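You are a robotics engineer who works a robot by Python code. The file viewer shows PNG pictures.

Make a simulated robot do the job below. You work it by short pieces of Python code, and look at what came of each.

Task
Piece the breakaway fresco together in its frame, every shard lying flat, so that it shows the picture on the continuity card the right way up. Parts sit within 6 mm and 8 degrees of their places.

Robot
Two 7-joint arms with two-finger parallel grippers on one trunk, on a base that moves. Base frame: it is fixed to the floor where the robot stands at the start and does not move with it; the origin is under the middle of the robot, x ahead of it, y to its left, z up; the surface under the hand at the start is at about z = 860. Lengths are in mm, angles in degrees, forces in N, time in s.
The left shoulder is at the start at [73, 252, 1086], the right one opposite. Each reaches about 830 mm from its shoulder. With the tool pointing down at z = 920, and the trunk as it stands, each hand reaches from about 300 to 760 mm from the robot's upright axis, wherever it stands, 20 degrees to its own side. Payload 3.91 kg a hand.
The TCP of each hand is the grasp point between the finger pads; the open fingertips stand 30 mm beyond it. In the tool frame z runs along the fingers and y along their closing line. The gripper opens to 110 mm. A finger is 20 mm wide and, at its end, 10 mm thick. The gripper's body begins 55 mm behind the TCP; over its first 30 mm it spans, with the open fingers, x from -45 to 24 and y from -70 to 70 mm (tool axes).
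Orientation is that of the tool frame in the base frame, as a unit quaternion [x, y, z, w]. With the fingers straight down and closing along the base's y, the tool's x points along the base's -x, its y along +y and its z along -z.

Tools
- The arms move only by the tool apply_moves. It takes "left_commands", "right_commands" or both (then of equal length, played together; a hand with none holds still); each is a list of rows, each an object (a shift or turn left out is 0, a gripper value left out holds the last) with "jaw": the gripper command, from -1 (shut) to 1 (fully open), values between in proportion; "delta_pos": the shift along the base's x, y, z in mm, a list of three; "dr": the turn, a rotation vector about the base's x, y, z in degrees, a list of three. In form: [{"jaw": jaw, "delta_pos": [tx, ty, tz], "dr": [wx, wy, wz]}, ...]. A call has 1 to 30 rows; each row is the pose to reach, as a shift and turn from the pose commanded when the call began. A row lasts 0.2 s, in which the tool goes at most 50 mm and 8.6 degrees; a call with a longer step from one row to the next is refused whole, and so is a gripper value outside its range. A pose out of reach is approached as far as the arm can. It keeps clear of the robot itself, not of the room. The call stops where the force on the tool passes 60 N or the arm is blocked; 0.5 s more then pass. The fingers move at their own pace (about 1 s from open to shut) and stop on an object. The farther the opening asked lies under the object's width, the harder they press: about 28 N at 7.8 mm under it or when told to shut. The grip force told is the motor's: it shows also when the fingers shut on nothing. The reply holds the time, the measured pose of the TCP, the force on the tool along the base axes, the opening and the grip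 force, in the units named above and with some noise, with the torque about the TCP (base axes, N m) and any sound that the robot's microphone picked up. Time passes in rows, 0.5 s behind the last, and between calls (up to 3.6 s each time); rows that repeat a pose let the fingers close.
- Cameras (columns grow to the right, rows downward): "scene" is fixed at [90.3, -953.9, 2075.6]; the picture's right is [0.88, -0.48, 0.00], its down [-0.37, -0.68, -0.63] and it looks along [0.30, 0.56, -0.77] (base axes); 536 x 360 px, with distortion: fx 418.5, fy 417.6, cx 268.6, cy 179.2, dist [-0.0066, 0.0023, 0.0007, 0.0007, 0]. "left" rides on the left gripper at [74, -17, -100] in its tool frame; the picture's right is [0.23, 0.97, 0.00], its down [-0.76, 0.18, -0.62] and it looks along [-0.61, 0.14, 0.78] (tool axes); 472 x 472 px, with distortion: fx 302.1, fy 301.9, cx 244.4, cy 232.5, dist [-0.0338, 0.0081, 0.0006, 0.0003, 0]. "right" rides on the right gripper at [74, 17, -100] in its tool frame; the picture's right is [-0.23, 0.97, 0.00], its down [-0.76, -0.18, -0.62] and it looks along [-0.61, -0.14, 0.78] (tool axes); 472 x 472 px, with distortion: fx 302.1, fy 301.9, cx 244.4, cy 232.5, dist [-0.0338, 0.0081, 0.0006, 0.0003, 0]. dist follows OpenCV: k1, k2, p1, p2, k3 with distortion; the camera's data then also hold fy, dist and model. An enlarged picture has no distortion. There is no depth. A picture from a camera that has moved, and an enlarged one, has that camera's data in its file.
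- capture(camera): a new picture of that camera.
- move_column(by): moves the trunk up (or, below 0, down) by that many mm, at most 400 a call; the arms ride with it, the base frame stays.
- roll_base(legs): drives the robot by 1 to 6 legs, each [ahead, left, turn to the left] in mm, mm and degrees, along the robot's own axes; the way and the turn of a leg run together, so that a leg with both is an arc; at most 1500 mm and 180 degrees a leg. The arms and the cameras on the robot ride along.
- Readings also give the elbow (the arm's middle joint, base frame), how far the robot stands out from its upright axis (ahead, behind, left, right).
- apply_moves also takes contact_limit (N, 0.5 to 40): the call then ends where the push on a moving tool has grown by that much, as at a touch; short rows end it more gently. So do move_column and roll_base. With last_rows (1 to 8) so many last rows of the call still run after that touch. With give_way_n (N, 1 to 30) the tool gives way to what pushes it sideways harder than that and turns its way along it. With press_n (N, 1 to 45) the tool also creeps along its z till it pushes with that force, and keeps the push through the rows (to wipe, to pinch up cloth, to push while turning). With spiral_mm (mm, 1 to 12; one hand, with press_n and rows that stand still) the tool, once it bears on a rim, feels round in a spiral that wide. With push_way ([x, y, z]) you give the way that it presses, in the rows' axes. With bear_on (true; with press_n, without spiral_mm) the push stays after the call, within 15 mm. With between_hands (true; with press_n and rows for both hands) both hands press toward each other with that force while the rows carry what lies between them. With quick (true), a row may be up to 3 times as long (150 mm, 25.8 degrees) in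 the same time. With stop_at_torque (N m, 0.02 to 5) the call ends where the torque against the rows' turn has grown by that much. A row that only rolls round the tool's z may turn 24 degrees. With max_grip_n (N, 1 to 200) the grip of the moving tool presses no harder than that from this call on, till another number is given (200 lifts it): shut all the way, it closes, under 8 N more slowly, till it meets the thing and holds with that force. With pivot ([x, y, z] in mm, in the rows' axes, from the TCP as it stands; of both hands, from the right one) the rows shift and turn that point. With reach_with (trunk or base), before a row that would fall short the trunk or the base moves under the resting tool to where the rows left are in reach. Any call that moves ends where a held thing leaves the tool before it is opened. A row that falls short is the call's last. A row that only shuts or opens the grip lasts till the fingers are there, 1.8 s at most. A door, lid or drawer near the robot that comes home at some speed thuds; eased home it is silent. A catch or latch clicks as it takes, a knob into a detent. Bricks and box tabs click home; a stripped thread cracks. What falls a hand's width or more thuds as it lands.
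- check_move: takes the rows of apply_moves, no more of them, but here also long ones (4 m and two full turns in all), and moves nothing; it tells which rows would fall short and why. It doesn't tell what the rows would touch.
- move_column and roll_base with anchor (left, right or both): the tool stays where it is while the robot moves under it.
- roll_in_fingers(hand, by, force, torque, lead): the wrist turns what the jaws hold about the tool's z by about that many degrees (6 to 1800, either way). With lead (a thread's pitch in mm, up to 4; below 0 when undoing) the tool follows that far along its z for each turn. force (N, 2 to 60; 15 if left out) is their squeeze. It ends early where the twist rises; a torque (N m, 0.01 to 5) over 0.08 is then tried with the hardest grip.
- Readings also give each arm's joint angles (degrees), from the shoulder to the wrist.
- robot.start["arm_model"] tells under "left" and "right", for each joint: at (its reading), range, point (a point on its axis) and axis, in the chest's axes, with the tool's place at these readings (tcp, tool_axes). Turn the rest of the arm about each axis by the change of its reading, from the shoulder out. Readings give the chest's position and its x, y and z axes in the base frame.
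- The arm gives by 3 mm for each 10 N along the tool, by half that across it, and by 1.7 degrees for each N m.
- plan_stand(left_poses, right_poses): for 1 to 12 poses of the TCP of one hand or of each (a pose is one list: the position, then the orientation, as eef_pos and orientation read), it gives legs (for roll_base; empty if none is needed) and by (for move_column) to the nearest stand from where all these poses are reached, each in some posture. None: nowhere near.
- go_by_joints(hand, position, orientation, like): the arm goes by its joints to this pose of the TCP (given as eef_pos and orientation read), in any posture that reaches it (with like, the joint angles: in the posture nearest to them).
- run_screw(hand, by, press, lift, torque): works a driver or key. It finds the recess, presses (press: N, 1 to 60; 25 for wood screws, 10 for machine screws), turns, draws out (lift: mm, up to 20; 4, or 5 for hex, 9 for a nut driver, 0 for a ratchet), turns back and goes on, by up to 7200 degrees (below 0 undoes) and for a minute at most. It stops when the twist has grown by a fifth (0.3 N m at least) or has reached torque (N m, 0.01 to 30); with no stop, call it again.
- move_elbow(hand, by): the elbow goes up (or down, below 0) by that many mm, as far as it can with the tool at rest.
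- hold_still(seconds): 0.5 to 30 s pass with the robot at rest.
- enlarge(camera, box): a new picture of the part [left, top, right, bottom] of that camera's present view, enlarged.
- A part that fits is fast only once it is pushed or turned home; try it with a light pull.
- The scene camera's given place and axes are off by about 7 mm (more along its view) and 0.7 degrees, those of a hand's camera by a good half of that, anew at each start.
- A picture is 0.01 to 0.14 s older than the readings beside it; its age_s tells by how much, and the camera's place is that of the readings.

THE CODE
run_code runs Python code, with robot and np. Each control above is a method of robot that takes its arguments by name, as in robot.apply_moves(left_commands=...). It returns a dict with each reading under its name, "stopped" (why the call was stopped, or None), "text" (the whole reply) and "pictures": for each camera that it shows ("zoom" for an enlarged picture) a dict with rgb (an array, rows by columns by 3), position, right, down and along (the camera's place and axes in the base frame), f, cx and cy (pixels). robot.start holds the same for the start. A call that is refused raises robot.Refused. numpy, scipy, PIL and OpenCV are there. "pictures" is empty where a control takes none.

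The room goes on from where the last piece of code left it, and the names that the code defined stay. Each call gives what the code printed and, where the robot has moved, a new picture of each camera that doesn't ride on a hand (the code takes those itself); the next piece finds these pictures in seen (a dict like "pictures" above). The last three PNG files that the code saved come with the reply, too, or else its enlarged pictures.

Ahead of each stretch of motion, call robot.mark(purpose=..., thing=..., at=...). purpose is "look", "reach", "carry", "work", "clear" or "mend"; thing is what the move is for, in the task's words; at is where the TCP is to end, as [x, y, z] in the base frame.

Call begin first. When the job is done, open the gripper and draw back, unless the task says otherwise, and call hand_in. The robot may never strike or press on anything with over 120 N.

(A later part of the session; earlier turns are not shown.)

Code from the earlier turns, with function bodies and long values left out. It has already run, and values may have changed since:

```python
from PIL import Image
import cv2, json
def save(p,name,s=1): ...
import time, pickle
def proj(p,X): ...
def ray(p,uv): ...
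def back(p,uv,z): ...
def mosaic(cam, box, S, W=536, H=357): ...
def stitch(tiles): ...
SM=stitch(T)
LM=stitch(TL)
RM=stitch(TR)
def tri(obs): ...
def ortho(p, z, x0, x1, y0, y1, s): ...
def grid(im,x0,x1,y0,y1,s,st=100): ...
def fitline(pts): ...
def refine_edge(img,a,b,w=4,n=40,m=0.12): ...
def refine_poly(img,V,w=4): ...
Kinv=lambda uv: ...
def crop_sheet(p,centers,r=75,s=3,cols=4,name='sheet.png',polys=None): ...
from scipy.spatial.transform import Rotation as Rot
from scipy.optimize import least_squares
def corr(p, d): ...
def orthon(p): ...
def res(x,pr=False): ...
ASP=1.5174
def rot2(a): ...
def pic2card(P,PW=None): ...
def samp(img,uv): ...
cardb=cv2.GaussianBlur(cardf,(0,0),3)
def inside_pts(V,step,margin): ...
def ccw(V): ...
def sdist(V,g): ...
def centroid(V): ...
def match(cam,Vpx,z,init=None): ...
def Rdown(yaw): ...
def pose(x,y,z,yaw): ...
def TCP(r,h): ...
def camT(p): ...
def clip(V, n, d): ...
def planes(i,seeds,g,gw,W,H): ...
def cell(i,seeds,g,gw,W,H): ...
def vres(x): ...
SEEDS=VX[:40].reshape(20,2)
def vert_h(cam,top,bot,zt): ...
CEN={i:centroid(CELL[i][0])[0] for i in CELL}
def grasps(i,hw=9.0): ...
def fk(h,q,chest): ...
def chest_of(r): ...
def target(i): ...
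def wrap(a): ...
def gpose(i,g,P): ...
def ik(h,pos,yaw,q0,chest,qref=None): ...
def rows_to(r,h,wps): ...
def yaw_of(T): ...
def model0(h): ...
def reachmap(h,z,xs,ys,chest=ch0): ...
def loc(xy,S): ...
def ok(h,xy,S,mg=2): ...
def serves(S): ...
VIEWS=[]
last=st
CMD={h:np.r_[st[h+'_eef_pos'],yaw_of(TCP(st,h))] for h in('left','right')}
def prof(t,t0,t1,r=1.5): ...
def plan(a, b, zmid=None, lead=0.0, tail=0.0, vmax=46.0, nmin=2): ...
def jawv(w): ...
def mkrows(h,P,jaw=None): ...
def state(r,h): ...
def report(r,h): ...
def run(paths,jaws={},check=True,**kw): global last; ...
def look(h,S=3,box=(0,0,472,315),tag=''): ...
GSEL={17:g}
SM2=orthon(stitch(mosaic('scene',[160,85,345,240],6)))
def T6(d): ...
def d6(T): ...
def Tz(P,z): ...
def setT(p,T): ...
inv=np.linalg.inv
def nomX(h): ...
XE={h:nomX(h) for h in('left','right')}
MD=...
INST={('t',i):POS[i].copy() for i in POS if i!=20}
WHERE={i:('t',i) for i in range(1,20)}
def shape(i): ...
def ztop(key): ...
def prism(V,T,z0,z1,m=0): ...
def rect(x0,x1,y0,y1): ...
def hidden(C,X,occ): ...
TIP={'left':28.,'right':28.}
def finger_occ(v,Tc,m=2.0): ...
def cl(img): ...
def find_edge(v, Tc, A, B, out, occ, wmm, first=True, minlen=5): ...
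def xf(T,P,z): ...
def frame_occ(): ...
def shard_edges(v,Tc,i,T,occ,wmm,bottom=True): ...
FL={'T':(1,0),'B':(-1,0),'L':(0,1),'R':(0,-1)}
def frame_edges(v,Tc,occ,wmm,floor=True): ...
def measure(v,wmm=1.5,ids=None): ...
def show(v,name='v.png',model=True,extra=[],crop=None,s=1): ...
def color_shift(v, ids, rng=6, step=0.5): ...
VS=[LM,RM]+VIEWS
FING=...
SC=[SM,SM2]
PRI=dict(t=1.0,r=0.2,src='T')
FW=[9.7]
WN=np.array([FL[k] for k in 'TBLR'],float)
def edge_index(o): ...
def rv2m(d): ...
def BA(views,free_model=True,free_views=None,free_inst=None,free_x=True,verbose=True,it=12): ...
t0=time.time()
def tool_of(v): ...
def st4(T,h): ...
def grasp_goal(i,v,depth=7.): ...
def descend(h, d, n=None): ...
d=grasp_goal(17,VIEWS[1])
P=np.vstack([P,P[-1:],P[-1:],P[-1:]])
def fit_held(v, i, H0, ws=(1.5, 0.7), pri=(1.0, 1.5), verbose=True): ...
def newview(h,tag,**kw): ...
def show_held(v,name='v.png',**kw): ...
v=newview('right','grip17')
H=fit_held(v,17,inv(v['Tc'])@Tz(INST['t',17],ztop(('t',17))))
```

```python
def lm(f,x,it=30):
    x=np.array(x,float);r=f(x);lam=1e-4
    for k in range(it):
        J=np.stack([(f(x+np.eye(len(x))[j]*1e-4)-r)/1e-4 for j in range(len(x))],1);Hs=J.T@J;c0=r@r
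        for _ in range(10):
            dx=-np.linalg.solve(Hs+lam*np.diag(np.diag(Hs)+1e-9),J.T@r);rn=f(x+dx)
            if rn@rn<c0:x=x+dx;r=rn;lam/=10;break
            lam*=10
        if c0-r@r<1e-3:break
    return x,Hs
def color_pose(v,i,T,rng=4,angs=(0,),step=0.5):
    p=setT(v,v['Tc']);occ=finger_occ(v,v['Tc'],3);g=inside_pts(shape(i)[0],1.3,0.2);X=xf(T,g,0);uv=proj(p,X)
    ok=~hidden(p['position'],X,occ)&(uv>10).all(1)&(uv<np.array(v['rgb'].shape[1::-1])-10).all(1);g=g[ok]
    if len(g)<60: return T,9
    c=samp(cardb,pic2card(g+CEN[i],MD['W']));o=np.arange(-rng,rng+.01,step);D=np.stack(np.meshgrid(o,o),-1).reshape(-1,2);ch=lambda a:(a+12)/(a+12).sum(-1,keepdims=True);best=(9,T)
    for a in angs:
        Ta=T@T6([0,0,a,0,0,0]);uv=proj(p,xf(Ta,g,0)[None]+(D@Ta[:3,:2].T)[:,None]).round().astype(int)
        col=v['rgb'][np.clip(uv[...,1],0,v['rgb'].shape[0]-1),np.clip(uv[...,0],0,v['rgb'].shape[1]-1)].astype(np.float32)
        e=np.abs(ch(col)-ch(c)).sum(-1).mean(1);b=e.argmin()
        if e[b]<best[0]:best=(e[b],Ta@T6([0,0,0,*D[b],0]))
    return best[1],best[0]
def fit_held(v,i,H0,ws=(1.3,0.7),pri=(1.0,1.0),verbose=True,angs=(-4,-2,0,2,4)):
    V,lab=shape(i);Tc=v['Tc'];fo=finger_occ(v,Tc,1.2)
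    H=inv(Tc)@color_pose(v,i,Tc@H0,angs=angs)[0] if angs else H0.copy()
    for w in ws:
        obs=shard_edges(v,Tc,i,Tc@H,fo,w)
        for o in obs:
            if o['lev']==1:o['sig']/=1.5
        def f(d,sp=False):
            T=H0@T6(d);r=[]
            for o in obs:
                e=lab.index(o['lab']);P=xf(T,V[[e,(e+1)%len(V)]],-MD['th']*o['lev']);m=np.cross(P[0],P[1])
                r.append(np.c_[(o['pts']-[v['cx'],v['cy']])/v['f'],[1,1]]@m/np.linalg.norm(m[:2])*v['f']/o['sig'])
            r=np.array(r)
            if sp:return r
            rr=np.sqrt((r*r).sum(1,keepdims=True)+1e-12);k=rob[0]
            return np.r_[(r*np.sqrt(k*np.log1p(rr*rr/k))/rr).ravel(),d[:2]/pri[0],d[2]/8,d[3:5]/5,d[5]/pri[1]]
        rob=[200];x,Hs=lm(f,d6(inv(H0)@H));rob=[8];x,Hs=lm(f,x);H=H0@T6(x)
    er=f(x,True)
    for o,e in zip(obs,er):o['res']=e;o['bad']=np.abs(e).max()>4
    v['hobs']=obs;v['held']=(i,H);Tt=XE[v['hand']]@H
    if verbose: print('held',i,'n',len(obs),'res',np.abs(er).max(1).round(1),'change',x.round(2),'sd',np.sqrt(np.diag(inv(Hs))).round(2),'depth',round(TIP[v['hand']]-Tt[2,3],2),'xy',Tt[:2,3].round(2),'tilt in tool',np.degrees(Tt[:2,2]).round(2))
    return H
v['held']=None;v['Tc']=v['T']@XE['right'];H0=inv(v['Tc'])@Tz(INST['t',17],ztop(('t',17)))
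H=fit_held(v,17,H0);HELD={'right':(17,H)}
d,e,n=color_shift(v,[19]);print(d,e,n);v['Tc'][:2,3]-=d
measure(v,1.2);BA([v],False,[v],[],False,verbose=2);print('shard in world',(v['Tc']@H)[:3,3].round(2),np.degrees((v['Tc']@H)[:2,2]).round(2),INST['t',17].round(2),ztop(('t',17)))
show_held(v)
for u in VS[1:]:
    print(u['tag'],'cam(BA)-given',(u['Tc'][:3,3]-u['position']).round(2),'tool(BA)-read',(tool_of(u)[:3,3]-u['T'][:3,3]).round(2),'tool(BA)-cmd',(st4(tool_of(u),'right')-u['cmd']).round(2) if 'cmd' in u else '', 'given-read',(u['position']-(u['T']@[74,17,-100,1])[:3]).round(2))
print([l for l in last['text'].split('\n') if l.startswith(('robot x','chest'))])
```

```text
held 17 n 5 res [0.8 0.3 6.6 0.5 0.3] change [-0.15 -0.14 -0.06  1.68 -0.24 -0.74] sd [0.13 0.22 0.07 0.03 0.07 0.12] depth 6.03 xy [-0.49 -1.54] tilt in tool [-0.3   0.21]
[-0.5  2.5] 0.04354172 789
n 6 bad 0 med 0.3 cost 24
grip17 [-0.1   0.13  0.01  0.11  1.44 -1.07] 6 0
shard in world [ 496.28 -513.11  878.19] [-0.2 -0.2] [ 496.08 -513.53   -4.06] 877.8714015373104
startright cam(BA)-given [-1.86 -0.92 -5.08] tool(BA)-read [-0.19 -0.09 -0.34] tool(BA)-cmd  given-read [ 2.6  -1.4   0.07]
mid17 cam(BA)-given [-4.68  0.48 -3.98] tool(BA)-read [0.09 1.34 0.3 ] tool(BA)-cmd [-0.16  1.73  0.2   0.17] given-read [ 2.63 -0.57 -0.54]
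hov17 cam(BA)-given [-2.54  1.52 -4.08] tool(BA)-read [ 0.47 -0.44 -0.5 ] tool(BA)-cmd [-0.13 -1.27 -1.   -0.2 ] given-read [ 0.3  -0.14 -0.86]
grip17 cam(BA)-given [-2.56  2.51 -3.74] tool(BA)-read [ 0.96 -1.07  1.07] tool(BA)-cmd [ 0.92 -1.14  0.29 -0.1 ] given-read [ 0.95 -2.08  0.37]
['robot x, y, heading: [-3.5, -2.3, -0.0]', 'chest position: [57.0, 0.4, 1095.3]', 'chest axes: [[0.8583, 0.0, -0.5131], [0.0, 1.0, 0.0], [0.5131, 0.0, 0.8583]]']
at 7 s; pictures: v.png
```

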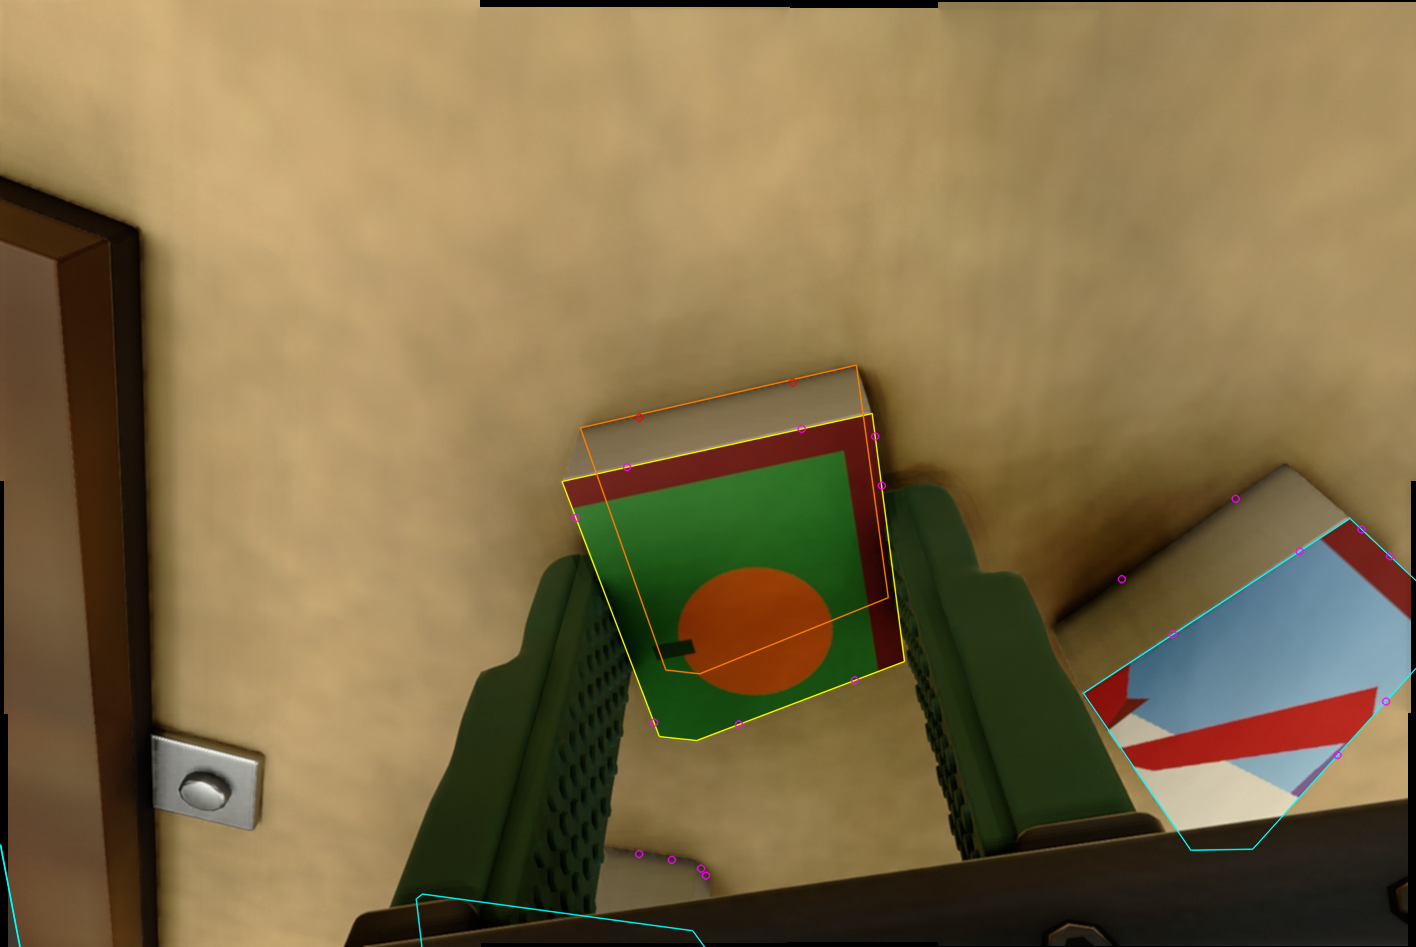

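```python
def tgt(i,off=(0,0),dth=0):
    F=MD['fr'];return np.r_[F[:2]+rot2(F[2])@(CEN[i]+np.array(off,float)),F[2]+np.radians(dth)]
def carry_goal(h,P,ztop_,yaw_near):
    # TCP pose (x,y,z,yaw) that puts the held shard at P with its top at ztop_
    i,H=HELD[h];S=XE[h]@H;a=np.degrees(np.arctan2(-(Rdown(0).as_matrix()@S[:3,:3])[0,1],(Rdown(0).as_matrix()@S[:3,:3])[1,1]))
    yw=yaw_near+wrap(np.degrees(P[2])-a-yaw_near);return np.r_[np.r_[P[:2],ztop_]-Rdown(yw).apply(S[:3,3]),yw]
def shard_now(v):
    T=v['Tc']@v['held'][1];return T,np.r_[T[:3,3],np.degrees(np.arctan2(T[1,0],T[0,0]))]
def place_delta(v,P,ztop_):
    T,s=shard_now(v);Tt=tool_of(v);da=wrap(np.degrees(P[2])-s[3]);r=Tt[:2,3]-s[:2]
    return np.r_[P[:2]+rot2(np.radians(da))@r-Tt[:2,3],ztop_-s[2],da]
goal=carry_goal('right',tgt(17,(2,2)),MD['zrim']+25,-267);print(goal)
robot.mark(purpose='carry',thing='shard with the pumpkin on green',at=goal[:3].tolist())
P=plan(CMD['right'],goal,zmid=950,lead=1.5,tail=1);print(len(P))
r=run({'right':P})
v=newview('right','over17');H=fit_held(v,17,HELD['right'][1],angs=None);HELD['right']=(17,H)
measure(v,3);BA([v],False,[v],[],False,verbose=2);measure(v,1);BA([v],False,[v],[],False,verbose=2);print(v['sd'].round(2));show_held(v)
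```

```text
[ 322.92069861 -375.66339294  925.87464686 -266.86424079]
19
right t 11.5 stop None pose [ 322.3  -376.    925.3  -266.92] err [-0.62 -0.34 -0.57 -0.06] tilt [-0.16 -0.  ] w 44.4 gf 16.8 F [0.3, 0.6, -1.4] q [128, 91, -91, 139, -86, 94, 135]
    right joints allow a turn about the tool's z of: [30.0, -300.0]
held 17 n 5 res [0.5 0.4 2.1 1.1 1. ] change [-0.11  0.02  0.01  0.03 -0.08  0.13] sd [0.12 0.23 0.08 0.03 0.07 0.11] depth 6.16 xy [-0.41 -1.56] tilt in tool [-0.41  0.19]
n 10 bad 1 med 0.69 cost 68
over17 [ 0.21  0.13 -0.05  1.52 -0.16  1.1 ] 10 1
n 10 bad 1 med 0.98 cost 69
over17 [ 0.19  0.12 -0.05  1.55 -0.21  1.03] 10 1
[0.08 0.09 0.03 0.31 0.21 0.23]
at 12 s; pictures: scene, v.png
```

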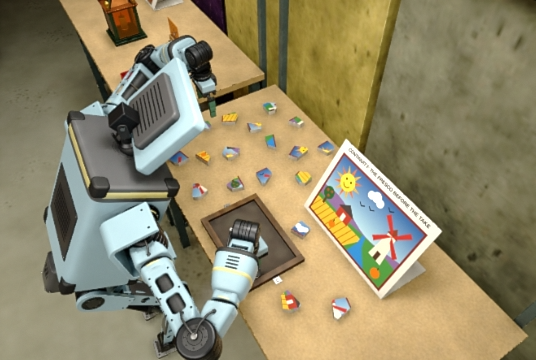

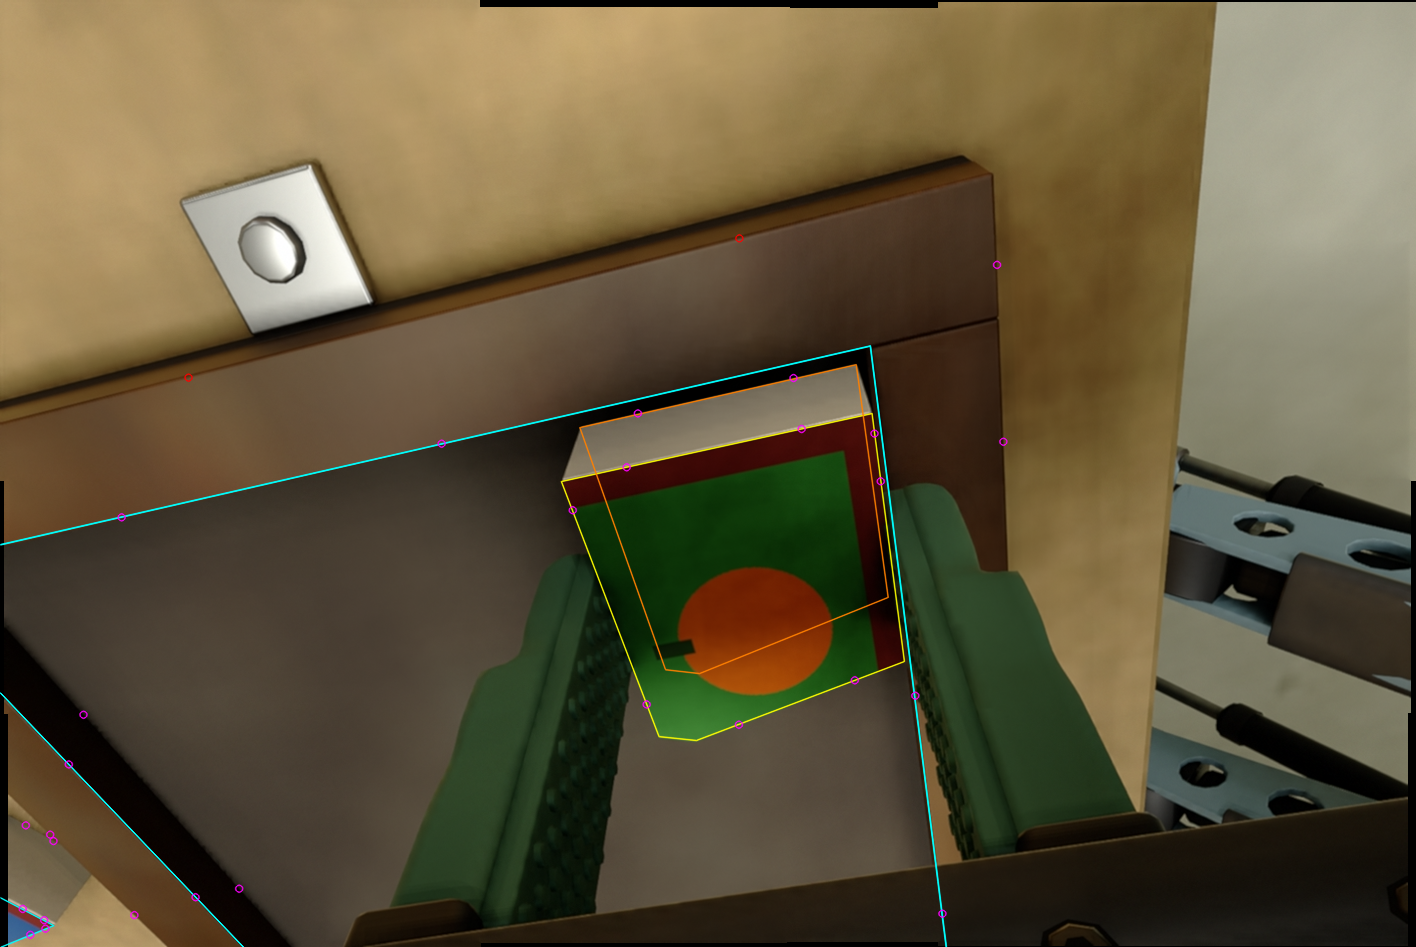

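```python
def zoom(h,box,name,gam=0.7,s=2):
    z=robot.enlarge(camera=h,box=box)['pictures']['zoom'];im=(255*(z['rgb']/255.)**gam).astype(np.uint8)
    Image.fromarray(cv2.resize(im,None,fx=s,fy=s,interpolation=cv2.INTER_CUBIC)).save(name);return z
z=zoom('right',[265,45,344,124],'a.png')
for o in v['obs']:print(o['key'],o['lab'],o['lev'],o['res'].round(1),round(o['sig'],2),round(o['mag'],1))
im=(255*(VIEWS[1]['rgb'][120:330,80:330]/255.)**.7).astype(np.uint8);Image.fromarray(cv2.resize(im,None,fx=4,fy=4,interpolation=cv2.INTER_CUBIC)).save('b.png')
```

```text
F T 2 [-0.3  0.7] 0.27 55.6
F T 3 [1.7 1.7] 0.28 29.2
F T 4 [-0.9 -0.2] 0.82 40.7
F B 2 [1.4 2.7] 0.29 36.5
F B 3 [-0.7 -0.2] 0.27 35.0
F R 2 [ 1.  -1.1] 0.27 22.4
F R 3 [-11.7 -13.9] 0.27 24.2
('t', 16) T 0 [1.  1.1] 0.38 55.5
('t', 16) T 1 [0.7 0.6] 1.05 11.0
('t', 16) 12 0 [-1.  -0.7] 0.44 33.6
at 12 s; pictures: a.png, b.png
```

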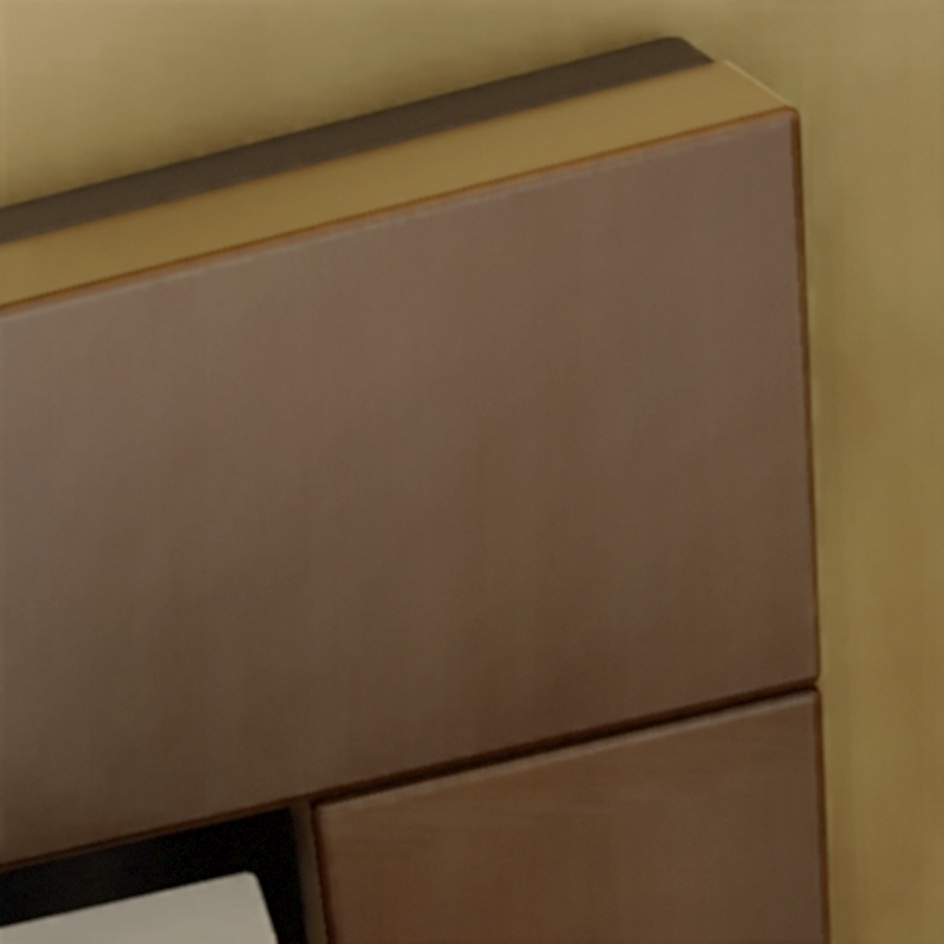

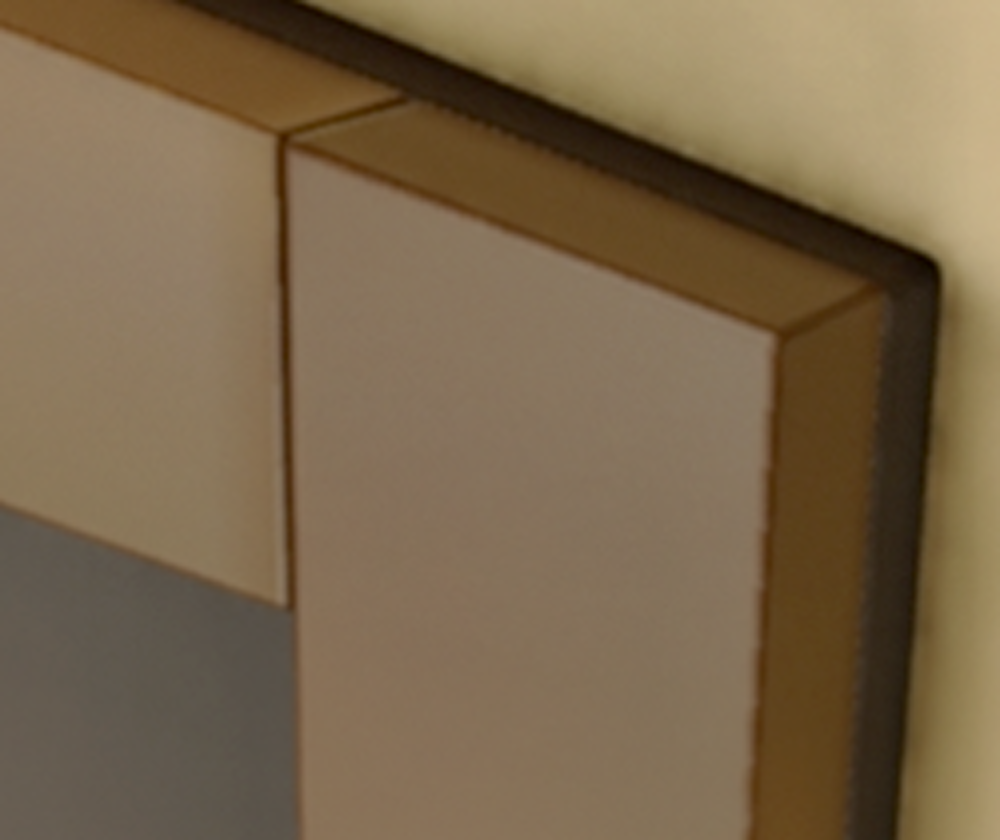

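```python
def frame_edges(v,Tc,occ,wmm,floor=True):
    T=Tz(MD['fr'],0);o=[];C=Tc[:3,3];p=setT(v,Tc)
    for lab,n in FL.items():
        n=np.array(n,float);d=np.array([-n[1],n[0]]);a,b=(MD['ih']/2,MD['iw']/2) if n[0] else (MD['iw']/2,MD['ih']/2);n3=T[:3,:3]@np.r_[n,0]
        for lev,off,z,out in((2,0,MD['zrim'],-n3),(3,MD['rim'],MD['zrim'],n3),(4,0,MD['zfl'],np.array([0,0,-1.]))):
            P=xf(T,np.array([n*(a+off)-d*(b+off-1),n*(a+off)+d*(b+off-1)]),z)
            vd=C-P.mean(0)
            if lev==4 and (not floor or -n3@vd<0.35*vd[2]): continue
            r=find_edge(v,Tc,P[0],P[1],out,occ,wmm,minlen=15)
            if r:
                X=back(p,r['pts'],z);ppm=np.linalg.norm(proj(p,X+n3)-r['pts'],axis=1).mean();facing=out@vd>0
                if lev==4:r['sig']*=3
                else:
                    r['pts']=proj(p,X+out*((0.45 if lev==3 else 0.2) if facing else 0.08));r['sig']=np.hypot(r['sig'],ppm*(0.15 if facing else 0.08))
                o.append(dict(r,i=0,lab=lab,lev=lev,key='F'))
    return o
VS.append(v)
for u in VS: measure(u,0.9)
BA(VS+SC,verbose=2,it=25)
H=fit_held(v,17,HELD['right'][1],angs=None);HELD['right']=(17,H)
def rel(v):
    T,s=shard_now(v);i=v['held'][0];F=MD['fr'];o=rot2(-F[2])@(s[:2]-F[:2])-CEN[i]
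    print('shard',i,'offset',o.round(2),'turn',wrap(s[3]-np.degrees(F[2])).round(2),'above floor',(s[2]-MD['zfl']-MD['th']).round(2),'tilt',np.degrees(T[:2,2]).round(2),'tool-cmd',(st4(tool_of(v),v['hand'])-v['cmd']).round(2))
rel(v)
d=place_delta(v,tgt(17,(1.5,1.5)),MD['zfl']+MD['th']+2);print(d.round(2))
P=descend('right',d,4);robot.mark(purpose='carry',thing='shard with the pumpkin on green',at=P[-1,:3].tolist())
r=run({'right':P},contact_limit=4)
def track(h,tag,w=2.0):
    v=newview(h,tag);i,H=HELD[h];H=fit_held(v,i,H,angs=None);HELD[h]=(i,H)
    prev=[u for u in VS if u['hand']==h][-1]
    if np.linalg.norm(prev['cmd'][:3]-v['cmd'][:3])<40: v['Tc'][:3,3]+=(tool_of(prev)[:3,3]-prev['cmd'][:3])-(v['T'][:3,3]-v['cmd'][:3])
    measure(v,w);BA([v],False,[v],[],False,verbose=0);measure(v,0.8);BA([v],False,[v],[],False,verbose=2);print('sd',v['sd'].round(2));VS.append(v);rel(v);return v
v=track('right','low17');show_held(v)
```

```text
n 275 bad 0 med 0.33 cost 243
{'g': '0.57±0.08', 'W': '278.88±0.84', 'H': '184.26±0.65', 'iw': '280.09±0.40', 'ih': '185.14±0.27', 'rim': '20.14±0.05', 'ztab': '858.01±0.62', 'th': '19.89±0.08', 'zrim': '877.09±0.59', 'zfl': '865.96±0.61'} fr [ 383.99 -259.63] 2.95
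XE [[-0.03, -0.28, -0.33, 72.26, -18.84, -98.04], [-0.23, -0.09, -0.19, 73.02, 14.4, -95.54]] tip [29.99 30.    9.56] fing 3.3
startleft [ 0.04 -0.03  0.05 -0.31 -0.92 -0.42] 55 0
startright [ 0.19 -0.04  0.03  0.37  0.25  0.49] 50 0
mid17 [ 0.11 -0.15  0.01  1.63  0.41 -0.13] 22 0
hov17 [-0.2   0.07 -0.04 -0.04 -0.14  0.55] 22 0
grip17 [-0.12  0.1   0.09  0.16  0.57 -1.05] 7 0
over17 [ 0.04  0.07 -0.08  0.91 -0.12  0.6 ] 10 0
held 17 n 5 res [0.5 0.3 2.4 1.1 0.9] change [ 0.01 -0.01 -0.01 -0.09 -0.16  0.02] sd [0.12 0.23 0.08 0.03 0.07 0.12] depth 6.28 xy [-0.19 -1.47] tilt in tool [-0.47  0.19]
shard 17 offset [ 1.7  -0.07] turn 0.02 above floor 15.12 tilt [-0.1   0.53] tool-cmd [-0.45 -1.24 -1.17  0.03]
[ -0.28   1.56 -13.12  -0.02]
right t 12.8 stop None pose [ 322.5  -374.    912.7  -266.92] err [-0.14  0.11 -0.06 -0.03] tilt [ 0.   -0.16] w 44.4 gf 16.5 F [-1.4, -0.3, 0.2] q [126, 91, -92, 140, -88, 92, 136]
    right joints allow a turn about the tool's z of: [30.0, -300.0]
held 17 n 5 res [0.7 0.3 2.6 0.9 0.9] change [-0.19 -0.02 -0.01 -0.08 -0.22  0.45] sd [0.12 0.23 0.08 0.03 0.07 0.12] depth 6.73 xy [ 0.03 -1.39] tilt in tool [-0.66  0.2 ]
n 6 bad 0 med 0.34 cost 21
low17 [-0.14  0.05 -0.15  0.82  0.16  0.22] 6 0
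sd [0.15 0.14 0.07 0.46 0.35 0.44]
shard 17 offset [1.64 1.73] turn 0.08 above floor 3.35 tilt [-0.11  0.86] tool-cmd [-0.25 -0.72 -0.28  0.11]
at 13 s; pictures: scene, v.png
```

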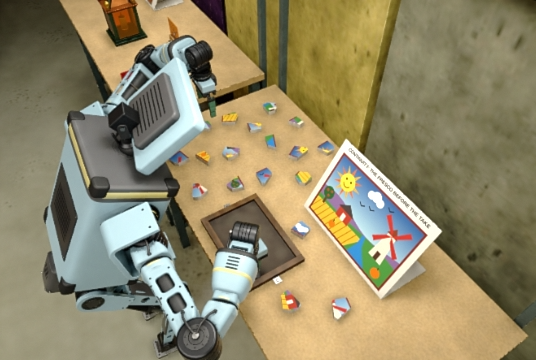

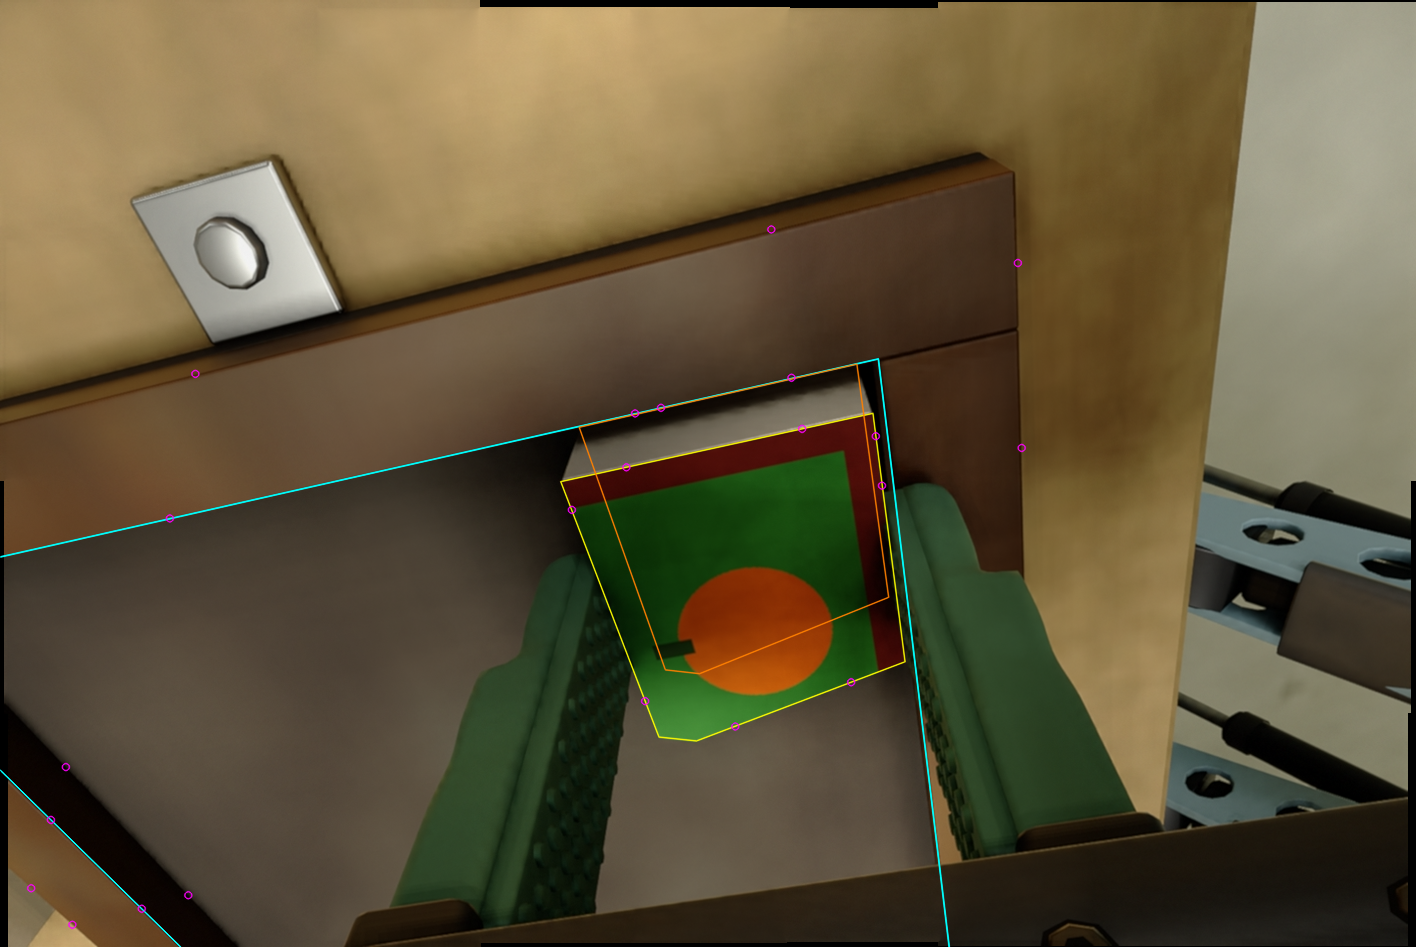

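```python
d=place_delta(v,tgt(17,(-0.5,-0.5)),MD['zfl']+MD['th']+0.3);print(d.round(2))
P=CMD['right']+np.array([[.6,.6,.3,.6],[1,1,.7,1],[1,1,1,1],[1,1,1,1],[1,1,1,1],[1,1,1,1]])*d
robot.mark(purpose='carry',thing='shard with the pumpkin on green',at=P[-1,:3].tolist())
r=run({'right':P},{'right':[None]*4+[54,54]})
def released(h,tag,off,w=1.5):
    i,H=HELD[h];HELD[h]=None;k=('f',i,len(VS));INST[k]=tgt(i,off);WHERE[i]=k
    v=newview(h,tag);prev=[u for u in VS if u['hand']==h][-1]
    v['Tc'][:3,3]+=(tool_of(prev)[:3,3]-prev['cmd'][:3])-(v['T'][:3,3]-v['cmd'][:3])
    measure(v,w);BA([v],False,[v],[k],False,verbose=0);measure(v,0.7);BA([v],False,[v],[k],False,verbose=2);VS.append(v);print('tool-cmd',(st4(tool_of(v),h)-v['cmd']).round(2));status([i]);return v
def offs(i):
    F=MD['fr'];P=INST[WHERE[i]];return np.r_[rot2(-F[2])@(P[:2]-F[:2])-CEN[i],wrap(np.degrees(P[2]-F[2]))]
def status(ids=None):
    print({i:offs(i).round(2).tolist() for i,k in WHERE.items() if k is not None and k[0]=='f' and (ids is None or i in ids)})
v=released('right','rel17',(-0.5,-0.5));show(v)
```

```text
[-2.02 -2.33 -3.05 -0.08]
right t 14.3 stop None pose [ 320.4  -375.8   910.2  -266.68] err [-0.22  0.64  0.49  0.29] tilt [-0.32 -0.01] w 54.7 gf 0.6 F [-2.1, 0.3, 3.6] q [126, 91, -92, 140, -88, 92, 135]
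    right joints allow a turn about the tool's z of: [30.0, -300.0]
n 10 bad 1 med 0.39 cost 54
rel17 [0.05 0.   0.06 1.02 0.09 0.31] 10 1
tool-cmd [-0.25 -0.38  0.18  0.23]
{17: [-0.45, 0.56, 0.12]}
at 14 s; pictures: scene, v.png
```

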